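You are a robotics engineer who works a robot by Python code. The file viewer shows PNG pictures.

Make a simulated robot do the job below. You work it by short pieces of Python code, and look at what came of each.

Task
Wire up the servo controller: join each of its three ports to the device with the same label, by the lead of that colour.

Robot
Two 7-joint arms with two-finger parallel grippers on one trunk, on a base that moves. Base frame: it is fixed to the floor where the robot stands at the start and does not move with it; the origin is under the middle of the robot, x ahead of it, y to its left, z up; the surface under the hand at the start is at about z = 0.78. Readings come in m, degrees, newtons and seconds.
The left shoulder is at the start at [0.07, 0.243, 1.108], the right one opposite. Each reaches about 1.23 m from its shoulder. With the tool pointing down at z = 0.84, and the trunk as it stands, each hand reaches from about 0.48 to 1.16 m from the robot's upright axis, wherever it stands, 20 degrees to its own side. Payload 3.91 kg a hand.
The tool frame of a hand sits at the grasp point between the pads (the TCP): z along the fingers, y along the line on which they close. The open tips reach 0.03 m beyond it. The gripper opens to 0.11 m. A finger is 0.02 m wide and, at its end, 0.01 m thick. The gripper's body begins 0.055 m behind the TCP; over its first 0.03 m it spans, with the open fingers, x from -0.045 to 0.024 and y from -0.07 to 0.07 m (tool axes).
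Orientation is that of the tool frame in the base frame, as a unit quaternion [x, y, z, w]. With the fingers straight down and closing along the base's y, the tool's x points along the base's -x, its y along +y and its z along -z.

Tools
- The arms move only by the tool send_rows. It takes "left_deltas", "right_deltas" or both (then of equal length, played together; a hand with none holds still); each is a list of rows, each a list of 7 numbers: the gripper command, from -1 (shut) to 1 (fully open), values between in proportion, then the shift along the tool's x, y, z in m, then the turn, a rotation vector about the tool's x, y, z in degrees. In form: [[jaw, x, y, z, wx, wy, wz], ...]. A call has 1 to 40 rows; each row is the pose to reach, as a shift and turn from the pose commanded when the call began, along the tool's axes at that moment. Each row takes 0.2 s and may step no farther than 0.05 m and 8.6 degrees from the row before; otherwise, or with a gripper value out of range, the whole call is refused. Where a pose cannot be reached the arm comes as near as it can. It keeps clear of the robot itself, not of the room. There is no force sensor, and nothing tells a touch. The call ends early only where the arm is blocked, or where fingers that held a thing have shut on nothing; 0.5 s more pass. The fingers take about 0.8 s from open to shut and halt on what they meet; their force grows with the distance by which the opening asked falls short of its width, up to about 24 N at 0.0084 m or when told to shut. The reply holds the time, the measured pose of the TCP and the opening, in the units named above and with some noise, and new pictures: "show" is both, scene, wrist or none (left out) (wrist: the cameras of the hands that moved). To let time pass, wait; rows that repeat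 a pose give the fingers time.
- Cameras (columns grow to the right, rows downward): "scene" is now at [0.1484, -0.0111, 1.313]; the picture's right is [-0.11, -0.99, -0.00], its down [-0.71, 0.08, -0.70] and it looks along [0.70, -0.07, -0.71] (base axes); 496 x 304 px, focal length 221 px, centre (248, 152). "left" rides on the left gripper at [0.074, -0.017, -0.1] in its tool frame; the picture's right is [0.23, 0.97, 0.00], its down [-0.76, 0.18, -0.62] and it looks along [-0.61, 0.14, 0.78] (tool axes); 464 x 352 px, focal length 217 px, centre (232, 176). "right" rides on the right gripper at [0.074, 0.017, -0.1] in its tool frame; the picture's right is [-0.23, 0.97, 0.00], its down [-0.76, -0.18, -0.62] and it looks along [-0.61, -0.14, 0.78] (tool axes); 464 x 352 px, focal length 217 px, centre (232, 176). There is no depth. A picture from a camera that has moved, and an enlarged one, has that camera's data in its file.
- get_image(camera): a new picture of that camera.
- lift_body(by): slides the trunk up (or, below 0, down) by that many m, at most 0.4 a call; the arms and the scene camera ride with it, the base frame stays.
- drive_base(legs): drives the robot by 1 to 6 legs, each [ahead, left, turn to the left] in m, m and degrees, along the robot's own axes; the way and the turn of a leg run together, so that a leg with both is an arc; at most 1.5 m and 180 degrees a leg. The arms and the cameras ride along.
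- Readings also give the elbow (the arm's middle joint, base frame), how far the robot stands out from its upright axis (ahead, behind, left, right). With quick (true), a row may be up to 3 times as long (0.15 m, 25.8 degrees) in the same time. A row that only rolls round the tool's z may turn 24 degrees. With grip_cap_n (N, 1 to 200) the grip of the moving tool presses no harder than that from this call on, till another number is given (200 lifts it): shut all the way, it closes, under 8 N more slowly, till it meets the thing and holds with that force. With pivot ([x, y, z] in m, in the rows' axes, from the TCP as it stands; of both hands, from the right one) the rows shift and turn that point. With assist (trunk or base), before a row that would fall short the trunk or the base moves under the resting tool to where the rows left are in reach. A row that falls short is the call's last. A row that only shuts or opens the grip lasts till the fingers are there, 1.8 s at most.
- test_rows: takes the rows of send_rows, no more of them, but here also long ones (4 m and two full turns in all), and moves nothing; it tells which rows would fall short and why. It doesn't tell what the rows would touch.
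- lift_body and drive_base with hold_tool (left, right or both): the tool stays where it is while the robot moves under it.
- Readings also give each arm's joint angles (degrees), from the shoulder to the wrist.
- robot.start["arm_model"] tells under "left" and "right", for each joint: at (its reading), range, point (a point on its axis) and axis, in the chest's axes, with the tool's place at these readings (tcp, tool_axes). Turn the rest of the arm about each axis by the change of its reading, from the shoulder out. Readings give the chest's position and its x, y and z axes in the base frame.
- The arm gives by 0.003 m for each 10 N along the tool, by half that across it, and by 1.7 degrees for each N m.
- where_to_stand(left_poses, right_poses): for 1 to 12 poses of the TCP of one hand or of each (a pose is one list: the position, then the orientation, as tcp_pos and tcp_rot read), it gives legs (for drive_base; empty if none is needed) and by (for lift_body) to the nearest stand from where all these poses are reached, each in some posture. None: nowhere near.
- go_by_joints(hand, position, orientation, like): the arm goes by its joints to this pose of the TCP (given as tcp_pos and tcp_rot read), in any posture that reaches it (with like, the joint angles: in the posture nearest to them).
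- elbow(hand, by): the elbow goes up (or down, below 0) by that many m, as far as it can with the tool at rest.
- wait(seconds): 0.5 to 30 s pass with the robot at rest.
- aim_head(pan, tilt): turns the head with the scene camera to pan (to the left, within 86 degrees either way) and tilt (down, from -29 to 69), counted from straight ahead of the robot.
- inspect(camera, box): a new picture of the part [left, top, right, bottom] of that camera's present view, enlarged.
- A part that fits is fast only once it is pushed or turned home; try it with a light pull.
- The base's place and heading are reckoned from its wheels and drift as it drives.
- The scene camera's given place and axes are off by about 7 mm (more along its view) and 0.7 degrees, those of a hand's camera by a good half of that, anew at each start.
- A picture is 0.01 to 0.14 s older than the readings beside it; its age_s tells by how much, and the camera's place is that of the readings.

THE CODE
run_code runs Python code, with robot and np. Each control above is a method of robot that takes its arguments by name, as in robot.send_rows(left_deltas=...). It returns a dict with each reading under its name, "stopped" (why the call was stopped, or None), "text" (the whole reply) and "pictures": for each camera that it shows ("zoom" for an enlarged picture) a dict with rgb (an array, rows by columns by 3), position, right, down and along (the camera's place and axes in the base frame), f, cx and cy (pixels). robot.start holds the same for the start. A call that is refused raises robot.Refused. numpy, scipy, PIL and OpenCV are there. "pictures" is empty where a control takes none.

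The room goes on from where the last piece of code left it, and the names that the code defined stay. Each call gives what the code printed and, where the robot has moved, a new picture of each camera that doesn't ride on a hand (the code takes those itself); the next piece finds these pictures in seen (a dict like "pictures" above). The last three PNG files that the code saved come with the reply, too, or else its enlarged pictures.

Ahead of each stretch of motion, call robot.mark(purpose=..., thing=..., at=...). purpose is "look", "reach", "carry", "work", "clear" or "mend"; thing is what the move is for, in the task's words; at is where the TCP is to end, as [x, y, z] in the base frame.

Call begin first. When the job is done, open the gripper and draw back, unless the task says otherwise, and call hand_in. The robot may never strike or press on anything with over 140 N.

Request:
begin()

```text
The code runs in /workdir/runs/start0.
time: 0.0
left_tcp_pos: [0.8851, 0.2114, 1.1323]
left_tcp_rot: [0.0, 1.0, 0.001, 0.0]
left_width: 0.1099
left_joint angles: [89.0, 34.0, -63.3, 82.2, 84.9, -115.5, 46.8]
left_elbow: [0.5367, 0.5143, 1.1186]
right_tcp_pos: [0.5971, -0.3778, 1.1947]
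right_tcp_rot: [0.0, 1.0, 0.001, 0.0]
right_width: 0.1098
right_joint angles: [-14.2, 125.3, 30.2, 117.8, -54.5, 84.1, -140.1]
right_elbow: [0.1868, -0.6751, 1.4182]
trunk travel left (down, up): [-0.553, 0.387]
robot x, y, heading: [-0.0012, -0.0026, -0.1]
stands out: [0.951, 0.27, 0.614, 0.775]
chest position: [0.0103, -0.0013, 1.1069]
chest axes: [[1.0, 0.0, -0.0089], [0.0, 1.0, 0.0013], [0.0089, -0.0013, 1.0]]
head pan, tilt: [-6.2, 44.9]
at 0 s; pictures: scene
```

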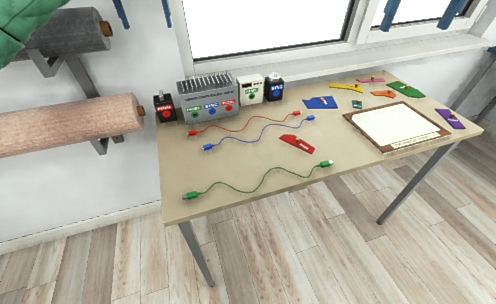

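```python
print(robot.start.keys())
print(robot.start['text'])
print(robot.start['arm_model'])
for k,v in robot.start['pictures'].items(): print(k,{a:b for a,b in v.items() if a!='rgb'})
r=robot.inspect(camera='scene',box=[140,55,300,155])
r2=robot.inspect(camera='scene',box=[170,100,350,210])
print({a:b for a,b in r['pictures']['zoom'].items() if a!='rgb'}, r['pictures']['zoom']['rgb'].shape)
```

```text
dict_keys(['stopped', 'text', 'time', 'left_tcp_pos', 'left_tcp_rot', 'left_width', 'left_joint angles', 'left_elbow', 'right_tcp_pos', 'right_tcp_rot', 'right_width', 'right_joint angles', 'right_elbow', 'trunk travel left (down, up)', 'robot x, y, heading', 'stands out', 'chest position', 'chest axes', 'head pan, tilt', 'pictures', 'arm_model'])
time: 0.0
left_tcp_pos: [0.8851, 0.2114, 1.1323]
left_tcp_rot: [0.0, 1.0, 0.001, 0.0]
left_width: 0.1099
left_joint angles: [89.0, 34.0, -63.3, 82.2, 84.9, -115.5, 46.8]
left_elbow: [0.5367, 0.5143, 1.1186]
right_tcp_pos: [0.5971, -0.3778, 1.1947]
right_tcp_rot: [0.0, 1.0, 0.001, 0.0]
right_width: 0.1098
right_joint angles: [-14.2, 125.3, 30.2, 117.8, -54.5, 84.1, -140.1]
right_elbow: [0.1868, -0.6751, 1.4182]
trunk travel left (down, up): [-0.553, 0.387]
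robot x, y, heading: [-0.0012, -0.0026, -0.1]
stands out: [0.951, 0.27, 0.614, 0.775]
chest position: [0.0103, -0.0013, 1.1069]
chest axes: [[1.0, 0.0, -0.0089], [0.0, 1.0, 0.0013], [0.0089, -0.0013, 1.0]]
head pan, tilt: [-6.2, 44.9]
{'left': {'at': [89.03, 33.96, -63.3, 82.22, 84.93, -115.47, 46.83], 'range': [[-66.0, 170.0], [-23.0, 147.0], [-147.0, 147.0], [2.0, 144.0], [-164.0, 164.0], [-115.0, 115.0], [-172.0, 172.0]], 'point': [[0.0601, 0.1574, 0.0011], [0.0601, 0.244, 0.001], [0.1947, 0.3346, -0.0003], [0.5274, 0.5186, 0.0135], [0.6528, 0.4377, 0.0815], [0.86, 0.2144, 0.2312], [0.8609, 0.2143, 0.1762]], 'axis': [[0.0, -1.0, 0.0013], [0.0081, 0.0013, 1.0], [-0.8294, -0.5585, 0.0074], [0.2438, -0.3739, -0.8948], [-0.6103, 0.6579, -0.4412], [-0.7292, -0.6842, -0.0116], [-0.017, 0.0012, 0.9999]], 'slides': [False, False, False, False, False, False, False], 'tcp': [0.8632, 0.2142, 0.0413], 'tool_axes': [[-0.9999, 0.0, -0.017], [0.0, 1.0, -0.0012], [0.017, -0.0012, -0.9999]]}, 'right': {'at': [-14.22, 125.32, 30.23, 117.81, -54.49, 84.09, -140.1], 'range': [[-66.0, 170.0], [-23.0, 147.0], [-147.0, 147.0], [2.0, 144.0], [-164.0, 164.0], [-115.0, 115.0], [-172.0, 172.0]], 'point': [[0.0601, -0.1544, 0.0015], [0.0601, -0.241, 0.0016], [0.0824, -0.3733, 0.0929], [0.169, -0.671, 0.3132], [0.3119, -0.5908, 0.3204], [0.5714, -0.3742, 0.2895], [0.5723, -0.3743, 0.2346]], 'axis': [[0.0, -1.0, 0.0013], [-0.9715, 0.0003, 0.237], [0.137, -0.8152, 0.5628], [-0.3221, 0.5006, 0.8035], [0.7646, 0.6381, -0.091], [-0.6415, 0.767, -0.0122], [0.0171, -0.0016, -0.9999]], 'slides': [False, False, False, False, False, False, False], 'tcp': [0.5747, -0.3745, 0.0996], 'tool_axes': [[-0.9999, -0.0003, -0.0171], [-0.0003, 1.0, -0.0016], [0.0171, -0.0016, -0.9999]]}}
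scene {'position': array([ 0.1484, -0.0111,  1.313 ]), 'right': array([-1.072e-01, -9.942e-01, -4.000e-04]), 'down': array([-0.7078,  0.0766, -0.7022]), 'along': array([ 0.6982, -0.075 , -0.712 ]), 'f': 221.4, 'cx': 248.0, 'cy': 152.0, 'age_s': 0.039}
right {'position': array([ 0.5221, -0.3607,  1.2959]), 'right': array([ 2.257e-01,  9.742e-01, -3.000e-04]), 'down': array([ 0.7624, -0.1764,  0.6227]), 'along': array([ 0.6065, -0.1408, -0.7825]), 'f': 216.8, 'cx': 232.0, 'cy': 176.0, 'age_s': 0.038}
left {'position': array([0.8106, 0.1922, 1.2332]), 'right': array([-0.2256,  0.9742,  0.001 ]), 'down': array([0.7625, 0.1761, 0.6226]), 'along': array([ 0.6064,  0.1412, -0.7825]), 'f': 216.8, 'cx': 232.0, 'cy': 176.0, 'age_s': 0.03}
{'position': array([ 0.1484, -0.0111,  1.313 ]), 'right': array([-1.072e-01, -9.942e-01, -4.000e-04]), 'down': array([-0.7078,  0.0766, -0.7022]), 'along': array([ 0.6982, -0.075 , -0.712 ]), 'f': 673.1, 'cx': 333.1, 'cy': 294.9, 'age_s': 0.039} (304, 496, 3)
at 0 s; pictures: 002_zoom.png, 003_zoom.png
```

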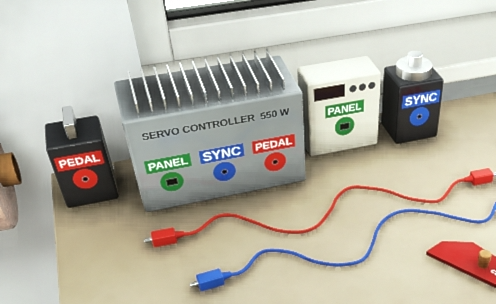

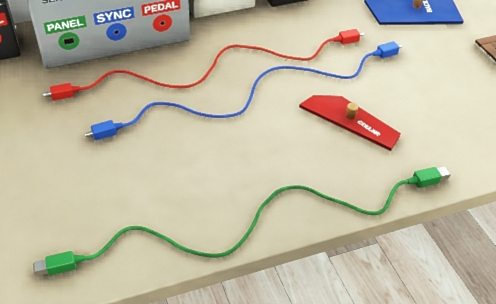

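```python
from PIL import Image
import cv2
def save(p,name,s=1):
    im=Image.fromarray(p['rgb'] if isinstance(p,dict) else p)
    if s!=1: im=im.resize((int(im.width*s),int(im.height*s)),Image.LANCZOS)
    im.save(name)
L0=robot.get_image(camera='left')['pictures']['left']; R0=robot.get_image(camera='right')['pictures']['right']
S0=robot.get_image(camera='scene')['pictures']['scene']
save(L0,'L0.png',2);save(R0,'R0.png',2);save(S0,'S0.png',2)
```

```text
at 0 s; pictures: L0.png, R0.png, S0.png
```

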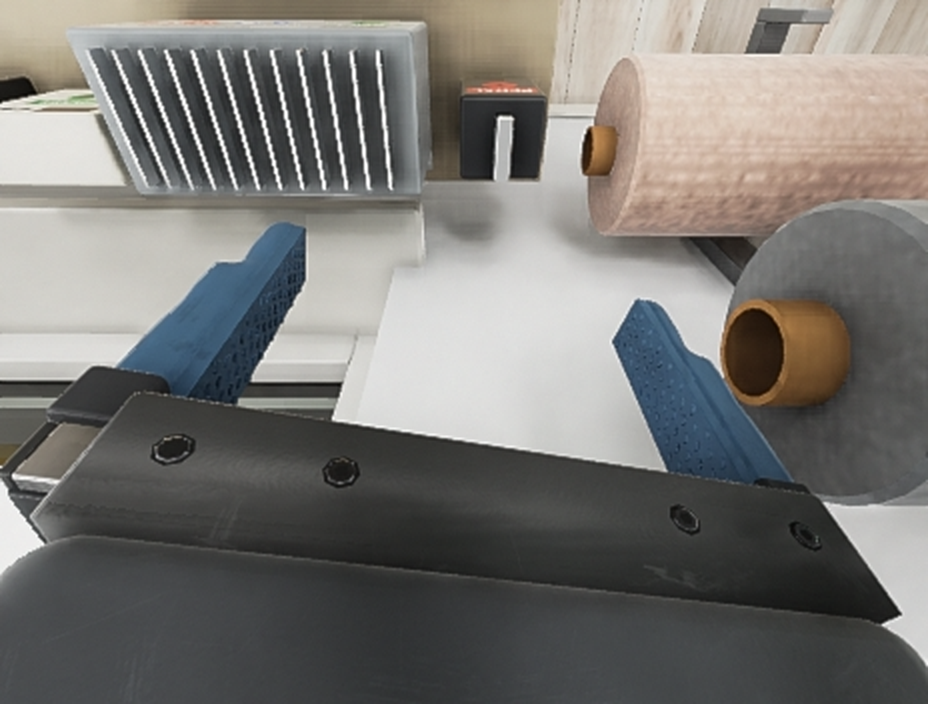

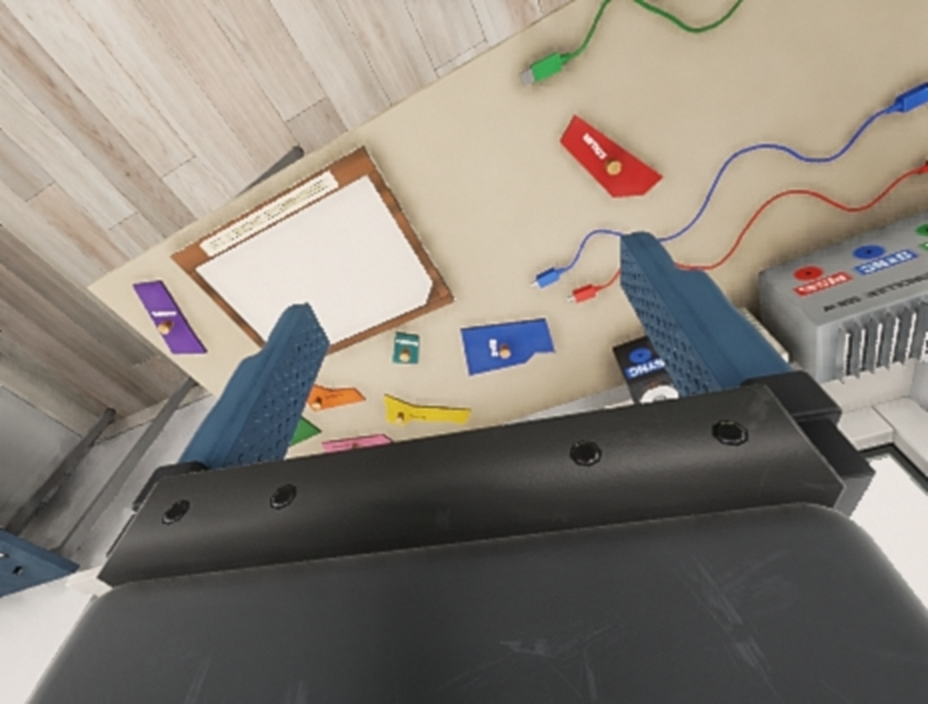

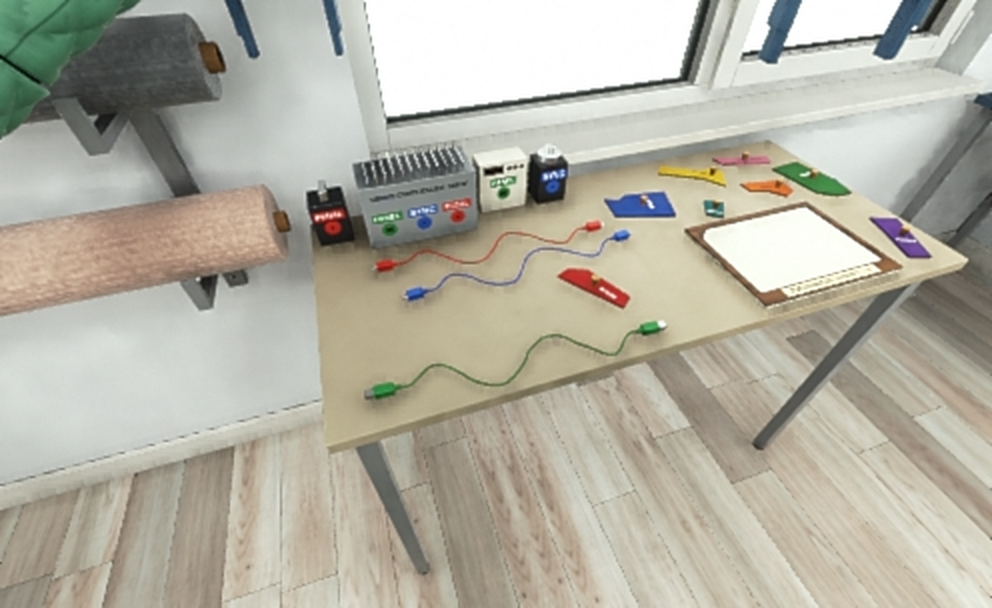

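```python
from scipy.spatial.transform import Rotation as Rot
np.set_printoptions(precision=4,suppress=True,linewidth=160)
def ray(p,u,v):
    d=np.array(p['along'])+(u-p['cx'])/p['f']*np.array(p['right'])+(v-p['cy'])/p['f']*np.array(p['down'])
    return np.array(p['position']),d/np.linalg.norm(d)
def onz(p,u,v,z):
    o,d=ray(p,u,v); return o+d*(z-o[2])/d[2]
def proj(p,X):
    d=np.array(X)-np.array(p['position']); z=d@np.array(p['along'])
    return np.stack([p['cx']+p['f']*(d@np.array(p['right']))/z,p['cy']+p['f']*(d@np.array(p['down']))/z],-1)
def tri(obs):
    A=np.zeros((3,3));b=np.zeros(3)
    for p,u,v in obs:
        o,d=ray(p,u,v);M=np.eye(3)-np.outer(d,d);A+=M;b+=M@o
    X=np.linalg.solve(A,b)
    return X,[np.linalg.norm(np.cross(X-ray(p,u,v)[0],ray(p,u,v)[1])) for p,u,v in obs]
def zoom(cam,box,name=None,s=2):
    p=robot.inspect(camera=cam,box=[float(x) for x in box])['pictures']['zoom']
    if name: save(p,name,s)
    return p
Za=zoom('scene',[146,82,228,132],'Za.png')
Zb=zoom('scene',[210,66,292,116],'Zb.png')
Zc=zoom('scene',[170,165,252,215],'Zc.png')
for n,(u,v) in dict(tl=(164,223),tr=(483,131),bl=(155,118),br=(386,71),g1=(191,195),g2=(326,164),b1=(207,147),b2=(311,118),r1=(192,133),r2=(296,113)).items(): print(n,onz(S0,u,v,0.78))
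```

```text
tl [0.4396 0.1748 0.78  ]
tr [ 0.6861 -0.9499  0.78  ]
bl [0.9002 0.2809 0.78  ]
br [ 1.1906 -0.8571  0.78  ]
g1 [0.5181 0.112  0.78  ]
g2 [ 0.5904 -0.3103  0.78  ]
b1 [0.7105 0.0711 0.78  ]
b2 [ 0.8332 -0.3372  0.78  ]
r1 [0.7913 0.1279 0.78  ]
r2 [ 0.8728 -0.2865  0.78  ]
at 0 s; pictures: Za.png, Zb.png, Zc.png
```

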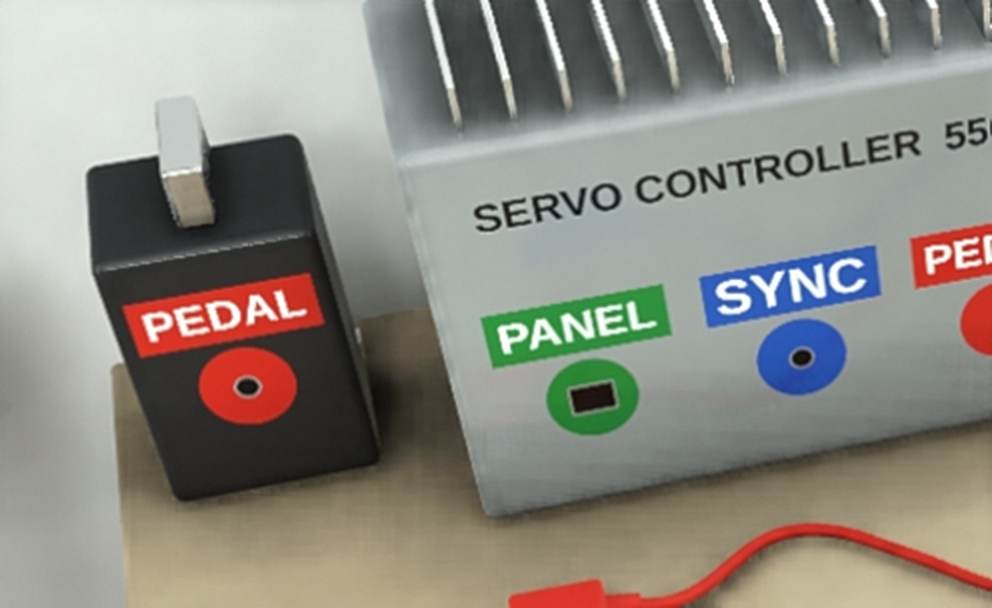

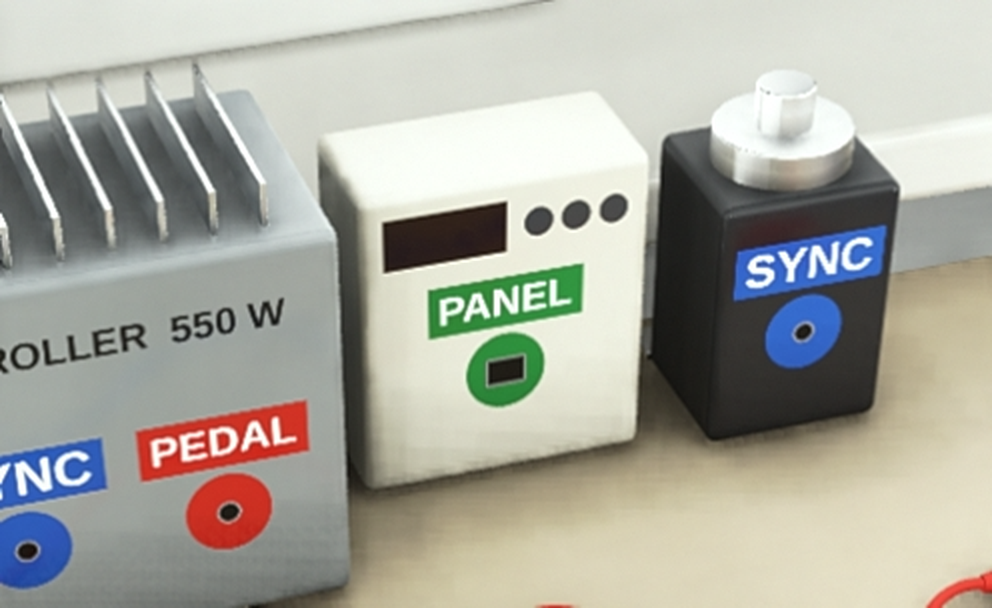

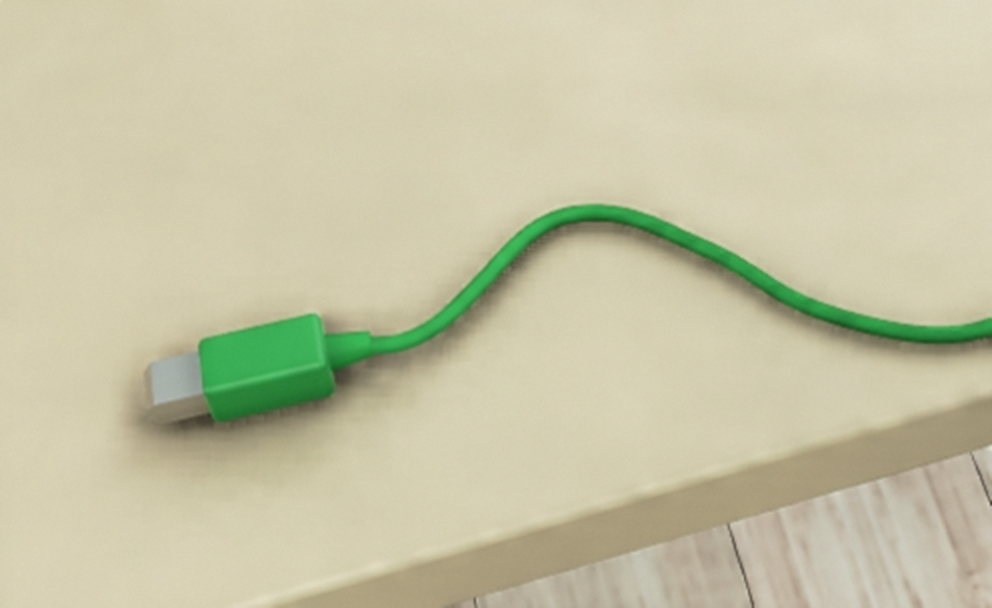

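```python
Zd=zoom('scene',[170,112,252,162],'Zd.png')
Ze=zoom('scene',[262,92,344,142],'Ze.png')
Zf=zoom('scene',[272,130,354,180],'Zf.png')
```

```text
at 0 s; pictures: Zd.png, Ze.png, Zf.png
```

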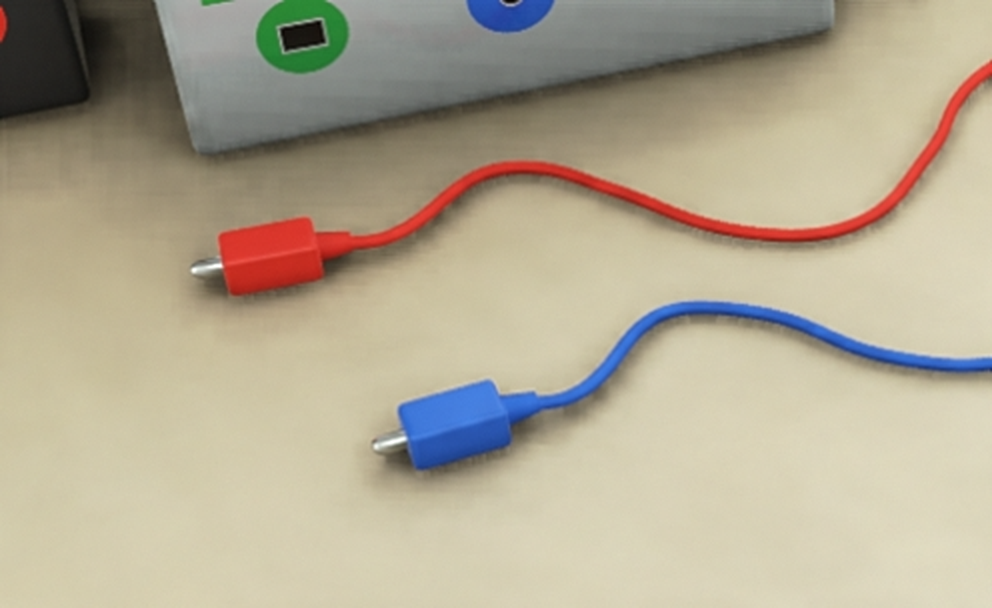

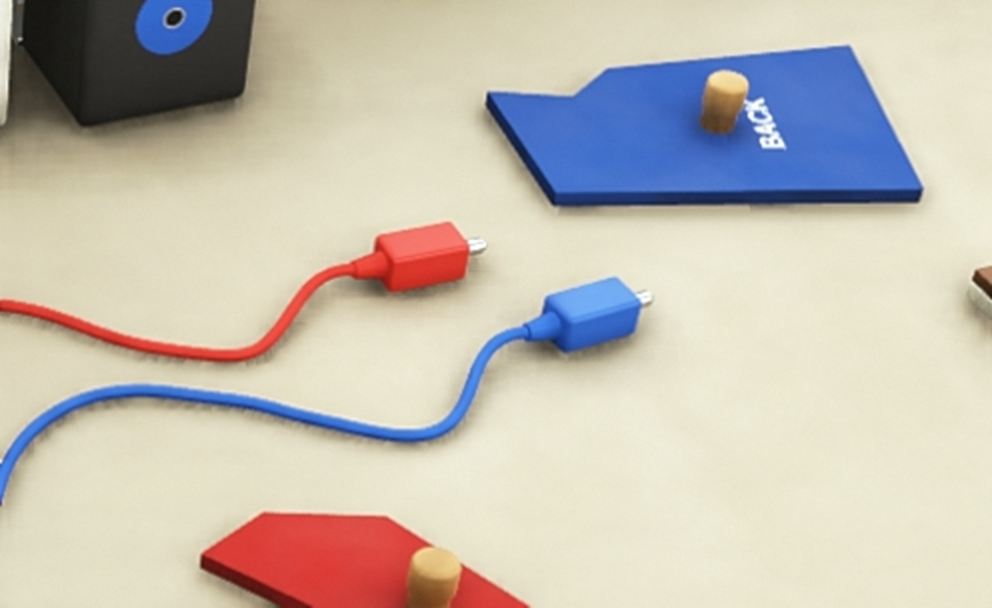

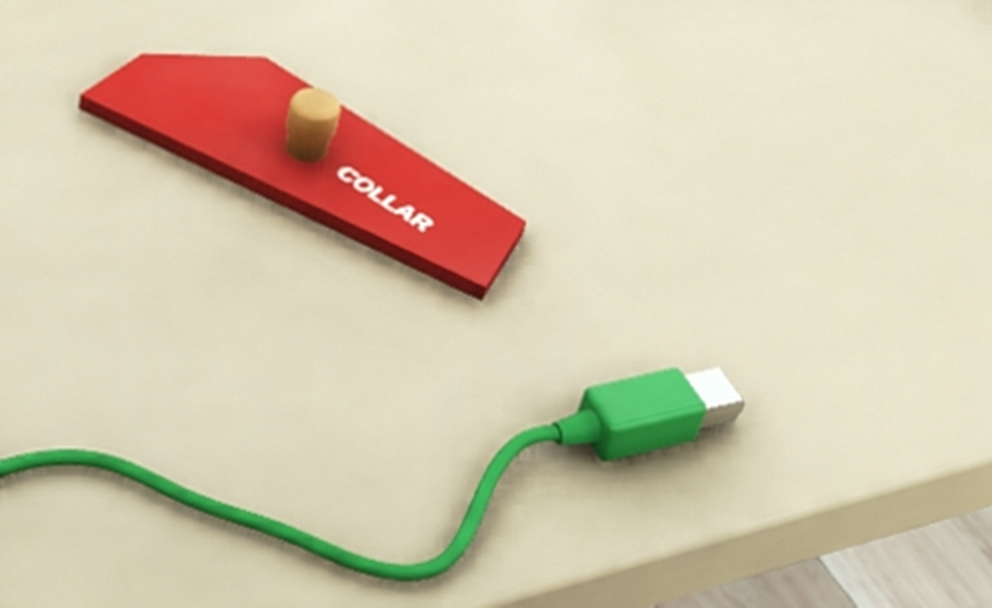

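```python
Ra=zoom('right',[240,5,317,64],'Ra.png')
Rb=zoom('right',[255,125,345,193],'Rb.png')
Rc=zoom('right',[374,95,464,163],'Rc.png')
```

```text
at 0 s; pictures: Ra.png, Rb.png, Rc.png
```

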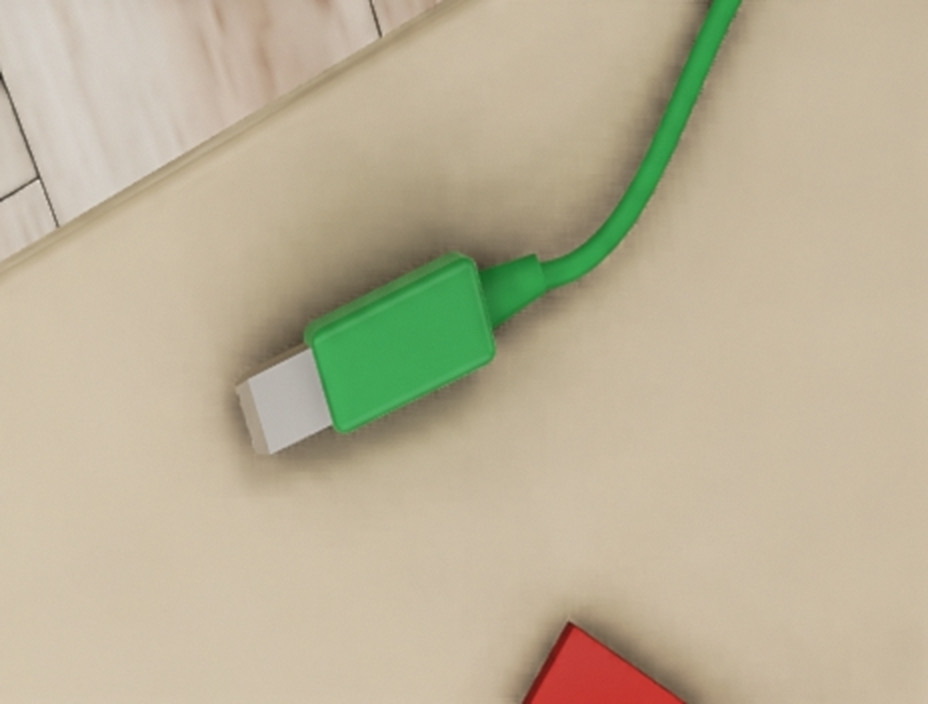

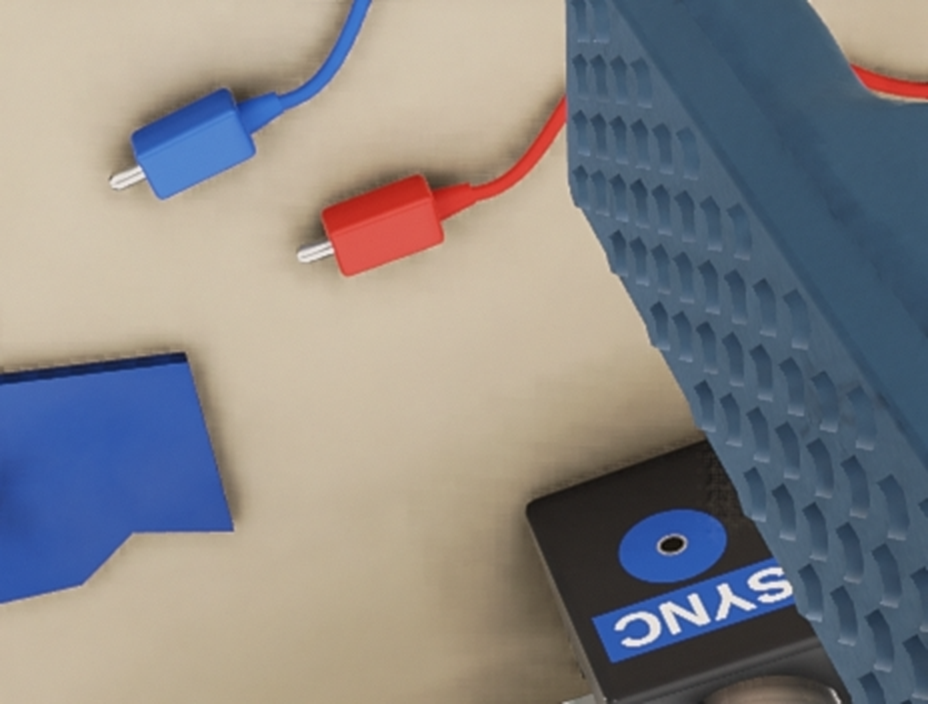

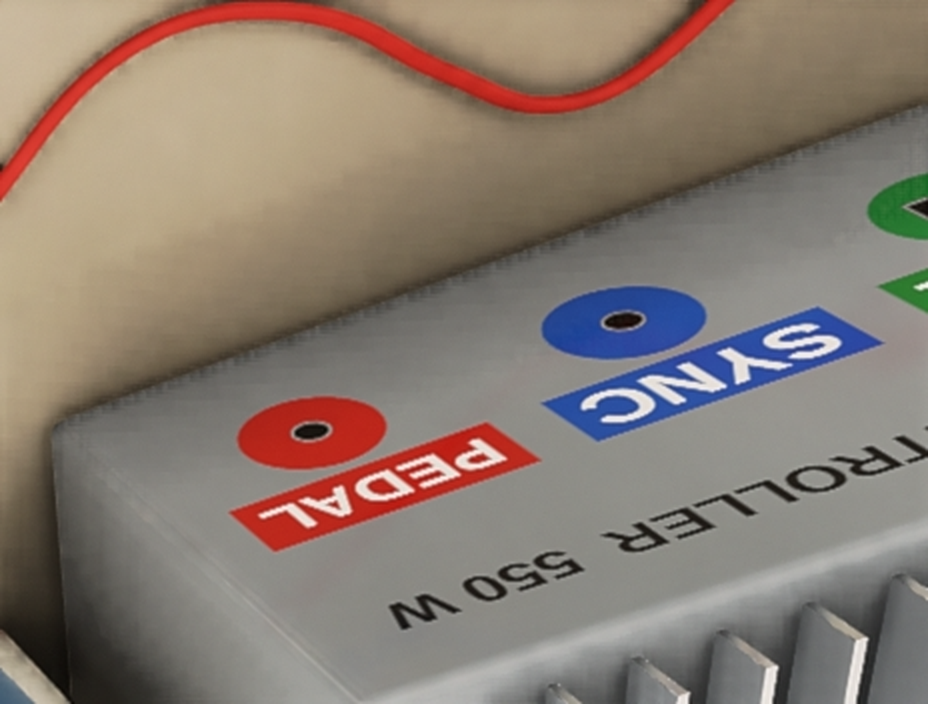

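```python
def h(p,u,v,s=2): return (p,u/s,v/s)
print('cPEDAL',tri([h(Zb,229,512),h(Rc,311,431)]))
print('cSYNC',tri([h(Zb,28,551),h(Rc,623,320)]))
print('dSYNC',tri([h(Zb,803,331),h(Rb,672,544)]))
print('red tip',tri([h(Ze,486,244),h(Rb,298,257)]))
print('blue tip',tri([h(Ze,653,296),h(Rb,110,184)]))
print('back corner top',tri([h(Ze,555,192),h(Rb,187,362)]))
print('back corner bot',tri([h(Ze,555,206),h(Rb,186,352)]))
print('green boot',tri([h(Zf,558,433),h(Ra,541,274)]))
print('collar corner',tri([h(Zf,484,288),h(Ra,574,624)]))
print('ctrl corner',tri([h(Zb,346,586),h(Rc,56,420)]))
for n,(p,u,v) in dict(cl=h(Za,490,517),cr=h(Zb,346,586),pl=h(Za,180,500),pr=h(Za,378,461),pal=h(Zb,368,490),par=h(Zb,635,440),sl=h(Zb,712,439),sr=h(Zb,872,410)).items(): print(n,onz(p,u,v,0.78))
La=zoom('left',[20,0,170,113],'La.png')
Lb=zoom('left',[150,0,300,113],'Lb.png')
Zg=zoom('scene',[60,0,330,165],'Zg.png')
```

```text
cPEDAL (array([ 0.8584, -0.0153,  0.832 ]), [np.float64(0.0009466942307418544), np.float64(0.0009466942307421724)])
cSYNC (array([0.845 , 0.047 , 0.8309]), [np.float64(0.00130581792809844), np.float64(0.001305817928098259)])
dSYNC (array([ 0.935 , -0.2117,  0.8393]), [np.float64(0.00028724529596825814), np.float64(0.00028724529596831577)])
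red tip (array([ 0.8439, -0.2976,  0.8064]), [np.float64(0.00266810807088786), np.float64(0.0026681080708878925)])
blue tip (array([ 0.8116, -0.342 ,  0.8062]), [np.float64(0.0033461250006064686), np.float64(0.0033461250006064213)])
back corner top (array([ 0.87  , -0.3286,  0.8063]), [np.float64(0.0025059110185322183), np.float64(0.002505911018532203)])
back corner bot (array([ 0.8692, -0.3287,  0.802 ]), [np.float64(0.0032267207844016046), np.float64(0.003226720784401535)])
green boot (array([ 0.5778, -0.2732,  0.7943]), [np.float64(0.003931172764079098), np.float64(0.003931172764079084)])
collar corner (array([ 0.63  , -0.271 ,  0.7942]), [np.float64(0.003226735038383618), np.float64(0.0032267350383833734)])
ctrl corner (array([ 0.8667, -0.0514,  0.7955]), [np.float64(0.0005621158492865039), np.float64(0.000562115849286511)])
cl [0.8439 0.1524 0.78  ]
cr [ 0.889  -0.0523  0.78  ]
pl [0.8634 0.252  0.78  ]
pr [0.8775 0.1912 0.78  ]
pal [ 0.9449 -0.0644  0.78  ]
par [ 0.9661 -0.1623  0.78  ]
sl [ 0.9638 -0.1899  0.78  ]
sr [ 0.9763 -0.2511  0.78  ]
at 0 s; pictures: La.png, Lb.png, Zg.png
```

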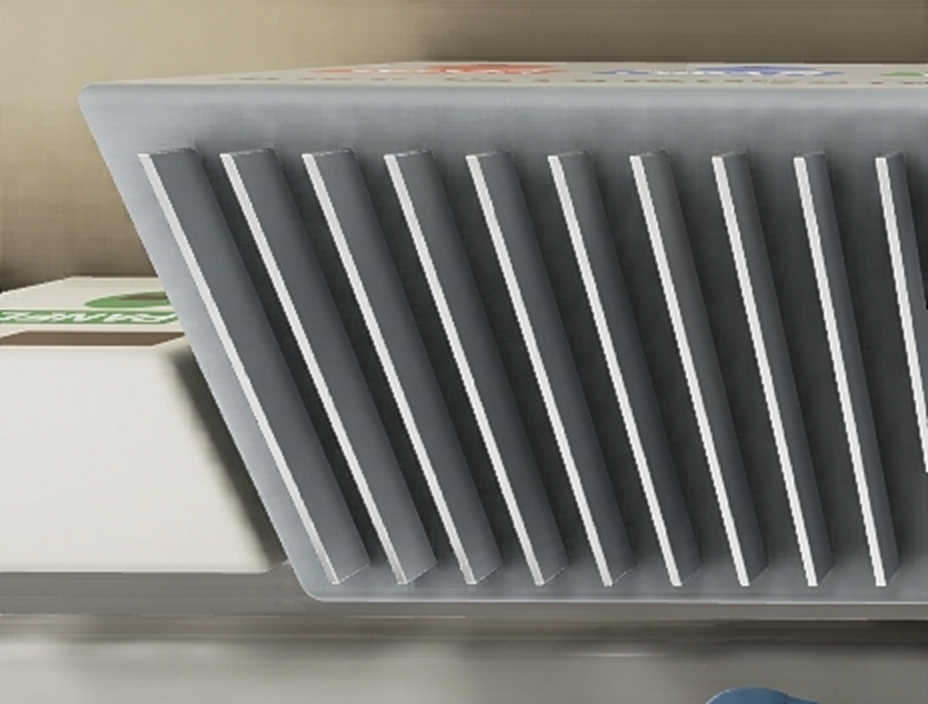

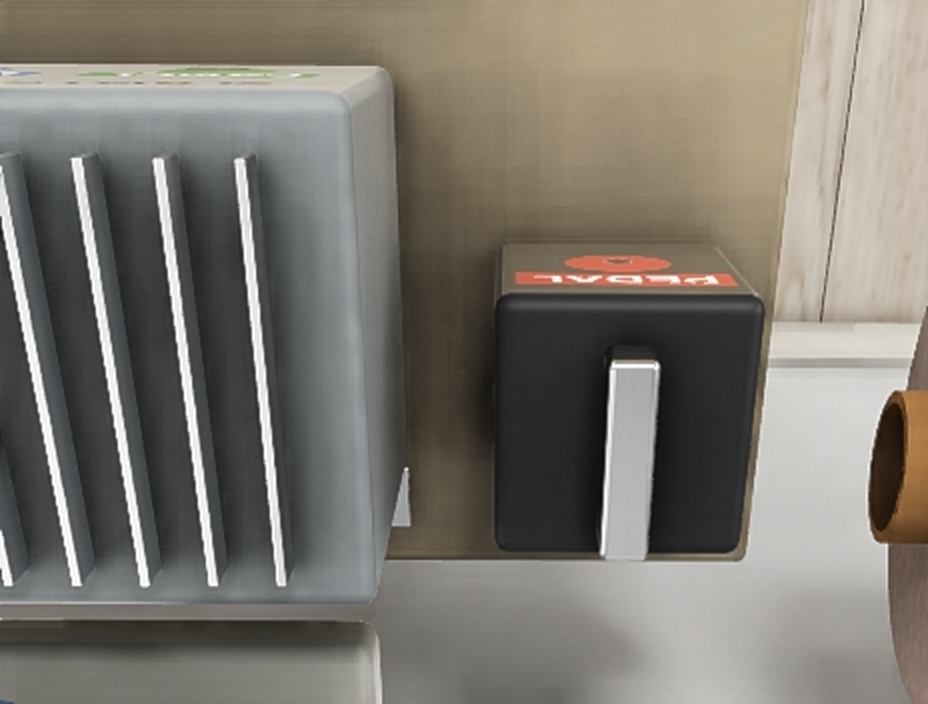

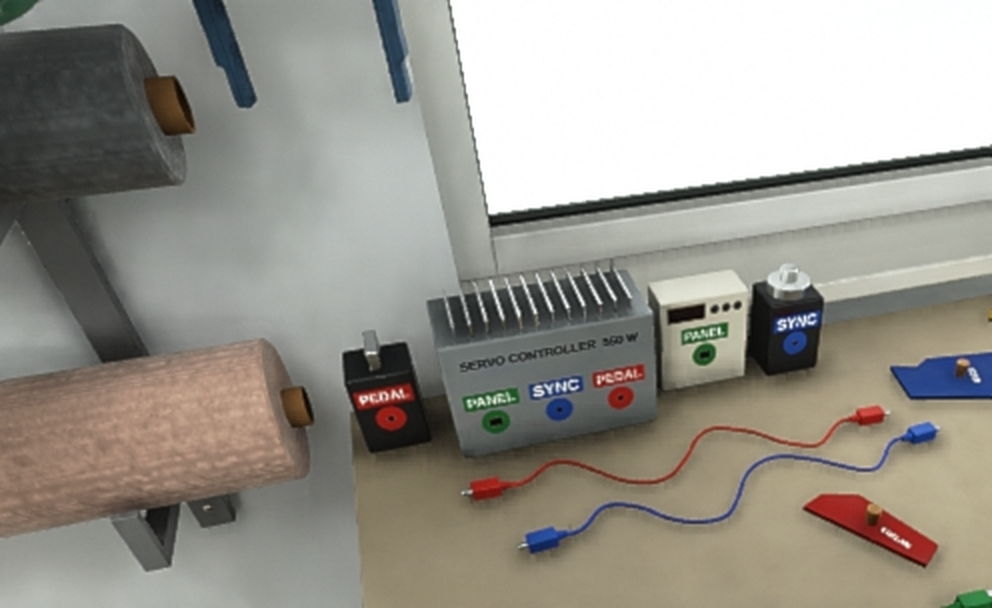

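```python
from scipy.optimize import least_squares
st0=robot.start
def pose_of(r,hand): return np.array(r[hand+'_tcp_pos']),Rot.from_quat(r[hand+'_tcp_rot']).as_matrix()
# noise of readings
rs=[robot.get_image(camera='right') for i in range(8)]
print(rs[0].keys())
print(np.array([r['pictures']['right']['position'] for r in rs]))
print(np.array([r['pictures']['right']['along'] for r in rs]))
if 'right_tcp_pos' in rs[0]:
    print(np.array([r['right_tcp_pos'] for r in rs]));print(np.array([r['right_tcp_rot'] for r in rs]))
for hand,P in (('left',L0),('right',R0)):
    p,R=pose_of(st0,hand)
    print(hand,R.T@(P['position']-p),R.T@P['right'],R.T@P['down'],R.T@P['along'])
p,R=pose_of(st0,'left')
for u,v in [(30,518),(900,616),(137,393),(810,493),(0,475)]:
    o,d=ray(L0,u/2,v/2);o=R.T@(o-p);d=R.T@d
    print(o+d*(0.024-o[0])/d[0], o+d*(0.015-o[0])/d[0])
for u,v,y in [(305,228,-.055),(305,280,-.055),(637,300,.055),(613,342,.055),(170,385,-.055),(238,403,-.055)]:
    o,d=ray(L0,u/2,v/2);o=R.T@(o-p);d=R.T@d
    print(o+d*(y-o[1])/d[1])
print(rs[0]['text'])
```

```text
dict_keys(['stopped', 'text', 'taken', 'pictures'])
[[ 0.5221 -0.3607  1.2959]
 [ 0.5221 -0.3607  1.2959]
 [ 0.5221 -0.3607  1.2959]
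 [ 0.5221 -0.3607  1.2959]
 [ 0.5221 -0.3607  1.2959]
 [ 0.5221 -0.3607  1.2959]
 [ 0.5221 -0.3607  1.2959]
 [ 0.5221 -0.3607  1.2959]]
[[ 0.6065 -0.1408 -0.7825]
 [ 0.6065 -0.1408 -0.7825]
 [ 0.6065 -0.1408 -0.7825]
 [ 0.6065 -0.1408 -0.7825]
 [ 0.6065 -0.1408 -0.7825]
 [ 0.6065 -0.1408 -0.7825]
 [ 0.6065 -0.1408 -0.7825]
 [ 0.6065 -0.1408 -0.7825]]
left [ 0.0745 -0.019  -0.1009] [0.2256 0.9742 0.0009] [-0.7625  0.1773 -0.6222] [-0.6064  0.1396  0.7828]
right [ 0.075   0.0173 -0.1012] [-0.2257  0.9742  0.0022] [-0.7624 -0.1752 -0.6231] [-0.6065 -0.1424  0.7822]
[ 0.024  -0.0535 -0.0765] [ 0.015  -0.0596 -0.0722]
[ 0.024   0.0544 -0.0767] [ 0.015   0.0675 -0.0724]
[ 0.024  -0.0534 -0.0579] [ 0.015  -0.0595 -0.0502]
[ 0.024   0.054  -0.0574] [ 0.015   0.067  -0.0497]
[ 0.024  -0.0595 -0.0722] [ 0.015  -0.0667 -0.0671]
[ 0.0113 -0.055   0.0279]
[-0.0075 -0.055   0.0281]
[0.0125 0.055  0.0242]
[-0.0059  0.055   0.0245]
[ 0.0165 -0.055  -0.0488]
[-0.0099 -0.055  -0.0274]
taken
at 0 s; pictures: none, as the robot has not moved
```

```python
AM=st0['arm_model']
def fk(hand,q,ch=None,full=False):
    ch=ch or st0
    m=AM[hand];R=np.eye(3);t=np.zeros(3);pts=[]
    for i in range(7):
        a=np.array(m['axis'][i]);a=a/np.linalg.norm(a);p=np.array(m['point'][i])
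        pts.append(R@p+t)
        Ri=Rot.from_rotvec(a*np.radians(q[i]-m['at'][i])).as_matrix()
        t=R@(p-Ri@p)+t;R=R@Ri
    C=np.array(ch['chest axes']).T;c=np.array(ch['chest position'])
    P=C@(R@np.array(m['tcp'])+t)+c;RR=C@R@np.array(m['tool_axes']).T
    if full: return P,RR,np.array(pts)@C.T+c
    return P,RR
print(fk('left',st0['left_joint angles']),fk('right',st0['right_joint angles']))
def Rtool(yaw,tilt):
    a=np.array([np.cos(np.radians(yaw)),np.sin(np.radians(yaw)),0]);up=np.array([0,0,1.]);t=np.radians(tilt)
    z=np.sin(t)*a-np.cos(t)*up;x=-np.cos(t)*a-np.sin(t)*up
    return np.stack([x,np.cross(z,x),z],1)
def ik(hand,p,R,q0,w=0.002):
    rg=np.array(AM[hand]['range']);q0=np.clip(q0,rg[:,0]+.01,rg[:,1]-.01)
    def f(q):
        P,RR=fk(hand,q)
        return np.r_[(P-p)*1000,np.degrees(Rot.from_matrix(RR.T@R).as_rotvec())*3,w*(q-q0)]
    s=least_squares(f,q0,bounds=(rg[:,0],rg[:,1]))
    return s.x,np.linalg.norm(s.fun[:6])
ZT=0.785
plugs={}
for n,(p,tip,boot) in dict(rl=(Zd,(192,270),(350,241)),bl=(Zd,(373,447),(536,402)),gl=(Zc,(146,394),(371,345)),rr=(Ze,(486,244),(354,269)),br=(Ze,(653,296),(527,332)),gr=(Zf,(738,394),(558,433))).items():
    a=onz(*h(p,*tip),ZT+.008);b=onz(*h(p,*boot),ZT+.008)
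    plugs[n]=((a+b)/2,np.degrees(np.arctan2(*(a-b)[1::-1])))
    print(n,plugs[n],np.linalg.norm(a-b))
ports=dict(cPED=np.array([0.87,-0.016,0.825]),cSYN=np.array([0.856,0.048,0.825]),cPAN=np.array([0.843,0.111,0.825]),dPED=np.array([0.863,0.22,0.835]),dPAN=np.array([0.947,-0.112,0.835]),dSYN=np.array([0.96,-0.218,0.835]))
for hand in ('left','right'):
  for th in (30,):
    qn,e=ik(hand,np.array([0.8,0.1 if hand=='left' else -0.2,0.9]),Rtool(0,th),np.array(st0[hand+'_joint angles']));print(hand,qn.round(),e)
    for n,(c,y) in plugs.items():
        R=Rtool(y,th);q,e=ik(hand,c-0.028*R[:,2],R,qn);print(' ',n,q.round(),round(e,2))
    for n,c in ports.items():
        R=Rtool(12.4,th);q,e=ik(hand,c-0.028*R[:,2]-[.015,0,0],R,qn);print(' ',n,q.round(),round(e,2))
```

```text
(array([0.874 , 0.2136, 1.1404]), array([[-1.0001, -0.0007,  0.0074],
       [-0.0007,  1.    ,  0.0007],
       [-0.0074,  0.0007, -1.0001]])) (array([ 0.5859, -0.3762,  1.2009]), array([[-1.0001,  0.0002,  0.0082],
       [ 0.0002,  1.    , -0.0002],
       [-0.0082, -0.0002, -1.0001]]))
rl (array([0.7755, 0.1229, 0.793 ]), np.float64(100.32593838963611)) 0.04665683224814755
bl (array([0.6968, 0.067 , 0.793 ]), np.float64(106.50371132423791)) 0.04677055971436956
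gl (array([0.5076, 0.1076, 0.793 ]), np.float64(98.86858010897359)) 0.05078764565305586
rr (array([ 0.8543, -0.2826,  0.793 ]), np.float64(-79.13762608860341)) 0.04778236908199951
br (array([ 0.8177, -0.3288,  0.793 ]), np.float64(-72.7837992936771)) 0.04828695829742688
gr (array([ 0.5796, -0.3017,  0.793 ]), np.float64(-81.0788031886613)) 0.051648105962723206
left [ 70.  38. -70. 111.  50. -90.  66.] 9.496868266530206e-05
  rl [  80.   27.  -90.   93.   74. -115.  165.] 0.0
  bl [  80.   25.  -90.  100.   80. -115.  172.] 29.37
  gl [  72.   37.  -86.  128.   77. -115.  172.] 63.32
  rr [ 67.   4. -69.  73.  71. -71. -17.] 0.0
  br [ 68.   2. -73.  76.  67. -69.  -4.] 0.0
  gr [ 67.  10. -81. 108.  62. -72.  14.] 0.0
  cPED [ 70.  22. -74.  98.  42. -95.  79.] 0.0
  cSYN [ 69.  29. -73. 103.  43. -95.  78.] 0.0
  cPAN [ 67.  36. -72. 107.  44. -93.  77.] 0.0
  dPED [ 67.  45. -70. 107.  48. -88.  69.] 0.0
  dPAN [ 73.  10. -75.  79.  42. -91.  76.] 0.0
  dSYN [ 75.  -1. -76.  66.  42. -89.  76.] 0.0
right [ -58.  142.   43.  113. -110.   48.  -98.] 0.00021987908000063838
  rl [ -66.  147.   49.  116. -110.   12. -172.] 155.1
  bl [ -66.  147.   46.  121. -115.   13. -172.] 102.88
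  gl [ -66.  147.   50.  134. -104.   18. -172.] 83.89
  rr [-66. 147.  43.  98. -95.  69. -41.] 36.33
  br [-65. 147.  39. 100. -97.  72. -44.] 0.0
  gr [ -57.  144.   33.  130. -100.   76.  -14.] 0.0
  cPED [ -66.  147.   50.  109. -114.   34. -104.] 75.1
  cSYN [ -66.  147.   52.  112. -116.   31. -101.] 113.86
  cPAN [ -66.  147.   54.  114. -117.   28.  -98.] 155.13
  dPED [ -66.  147.   57.  114. -117.   24.  -97.] 240.54
  dPAN [ -66.  147.   47.   99. -104.   33. -117.] 44.6
  dSYN [ -66.  146.   44.   93.  -95.   36. -129.] 0.0
at 0 s; pictures: none, as the robot has not moved
```

```python
def best_margin(hand,p,R,seeds):
    rg=np.array(AM[hand]['range']);out=[]
    for q0 in seeds:
        def f(q):
            P,RR=fk(hand,q)
            m=np.minimum(q-rg[:,0],rg[:,1]-q)
            return np.r_[(P-p)*1000,np.degrees(Rot.from_matrix(RR.T@R).as_rotvec())*3,1.0*np.exp(-m/15)]
        s=least_squares(f,np.clip(q0,rg[:,0]+1,rg[:,1]-1),bounds=(rg[:,0],rg[:,1]),max_nfev=60)
        out.append((s.x.round(),round(np.linalg.norm(s.fun[:6]),1),fk(hand,s.x,full=True)[2][3].round(2)))
    return out
for dy,dz in ((0,0),(0,0.15),(-0.2,0.0),(-0.2,0.15)):
    print('shift',dy,dz)
    for n in ('rl','bl','gl'):
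        c,y=plugs[n];R=Rtool(y,30)
        print(n,best_margin('left',c-0.028*R[:,2]-[0,dy,dz],R,[np.array([100,30,-110,95,74,-100,140.])]))
print('right')
for n in ('rl','bl','gl','rr','br','gr'):
    c,y=plugs[n];R=Rtool(y,30)
    for o in best_margin('right',c-0.028*R[:,2],R,[np.array([70,10,-70,90,-110,70,-170.]),np.array([70,10,-70,90,70,-70,0.])]): print(n,o)
```

```text
shift 0 0
rl [(array([ 103.,   21., -122.,   93.,   95.,  -92.,  168.]), np.float64(0.0), array([0.58, 0.41, 1.2 ]))]
bl [(array([  80.,   25.,  -90.,  100.,   80., -115.,  172.]), np.float64(29.4), array([0.57, 0.44, 1.02]))]
gl [(array([ 129.,    3., -147.,  124.,  121.,  -58.,  172.]), np.float64(33.3), array([0.51, 0.25, 1.42]))]
shift 0 0.15
rl [(array([  78.,   24., -103.,   87.,   72., -101.,  166.]), np.float64(0.0), array([0.57, 0.43, 0.99]))]
bl [(array([  63.,   23.,  -84.,   94.,   62., -115.,  172.]), np.float64(13.3), array([0.53, 0.42, 0.88]))]
gl [(array([  52.,   35.,  -82.,  122.,   56., -115.,  172.]), np.float64(41.8), array([0.44, 0.52, 0.83]))]
shift -0.2 0.0
rl [(array([ 102.,   40., -120.,   98.,   84.,  -94.,  157.]), np.float64(0.0), array([0.5 , 0.57, 1.18]))]
bl [(array([  96.,   42., -112.,  108.,   85., -101.,  172.]), np.float64(0.0), array([0.5 , 0.58, 1.14]))]
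gl [(array([  74.,   58.,  -89.,  135.,   72., -115.,  172.]), np.float64(10.5), array([0.37, 0.68, 1.02]))]
shift -0.2 0.15
rl [(array([  82.,   40., -109.,   92.,   70.,  -94.,  157.]), np.float64(0.0), array([0.5 , 0.56, 1.04]))]
bl [(array([  70.,   42.,  -94.,  101.,   66., -106.,  169.]), np.float64(0.0), array([0.47, 0.57, 0.96]))]
gl [(array([  55.,   55.,  -86.,  127.,   55., -113.,  172.]), np.float64(0.0), array([0.35, 0.66, 0.91]))]
right
rl (array([ 117.,    6., -147.,   93., -164.,  -26., -103.]), np.float64(27.2), array([ 0.57, -0.28,  1.32]))
rl (array([ 77.,  24., -85.,  92.,  96., -65., -37.]), np.float64(0.0), array([ 0.57, -0.43,  0.99]))
bl (array([ 121.,   12., -147.,  113., -104.,    1., -172.]), np.float64(57.4), array([ 0.54, -0.33,  1.36]))
bl (array([ 69.,  31., -78., 104.,  92., -71., -39.]), np.float64(0.0), array([ 0.52, -0.49,  0.95]))
gl (array([ 124.,    8., -142.,  127.,  -90.,    5., -172.]), np.float64(1.7), array([ 0.53, -0.3 ,  1.39]))
gl (array([ 70.,  32., -86., 127.,  76., -65.,  -6.]), np.float64(0.0), array([ 0.52, -0.5 ,  0.95]))
rr (array([  99.,   35., -118.,   92., -104.,   89.,  -43.]), np.float64(0.0), array([ 0.53, -0.53,  1.17]))
rr (array([  95.,   37., -111.,   92.,   72.,  -93.,  136.]), np.float64(0.0), array([ 0.52, -0.54,  1.14]))
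br (array([  99.,   43., -117.,  100., -110.,   89.,  -48.]), np.float64(0.0), array([ 0.49, -0.59,  1.16]))
br (array([  96.,   44., -112.,  100.,   68.,  -91.,  131.]), np.float64(0.0), array([ 0.48, -0.59,  1.14]))
gr (array([ 105.,   50., -124.,  130., -107.,   95.,  -19.]), np.float64(0.0), array([ 0.44, -0.63,  1.18]))
gr (array([ 100.,   51., -119.,  130.,   71.,  -98.,  160.]), np.float64(0.0), array([ 0.43, -0.64,  1.16]))
at 0 s; pictures: none, as the robot has not moved
```

```python
Lf1=zoom('left',[110,100,187,158.4],'Lf1.png')
Lf2=zoom('left',[290,140,367,198.4],'Lf2.png')
Sf=zoom('scene',[100,0,182,50],'Sf.png')
Rf1=zoom('right',[110,140,187,198.4]);Rf2=zoom('right',[290,105,367,163.4])
print(Lf1['f'],Lf1['cx'],Lf1['cy'],Lf1['rgb'].shape)
```

```text
1306.2 735.2 458.0 (352, 464, 3)
at 0 s; pictures: Lf1.png, Lf2.png, Sf.png
```

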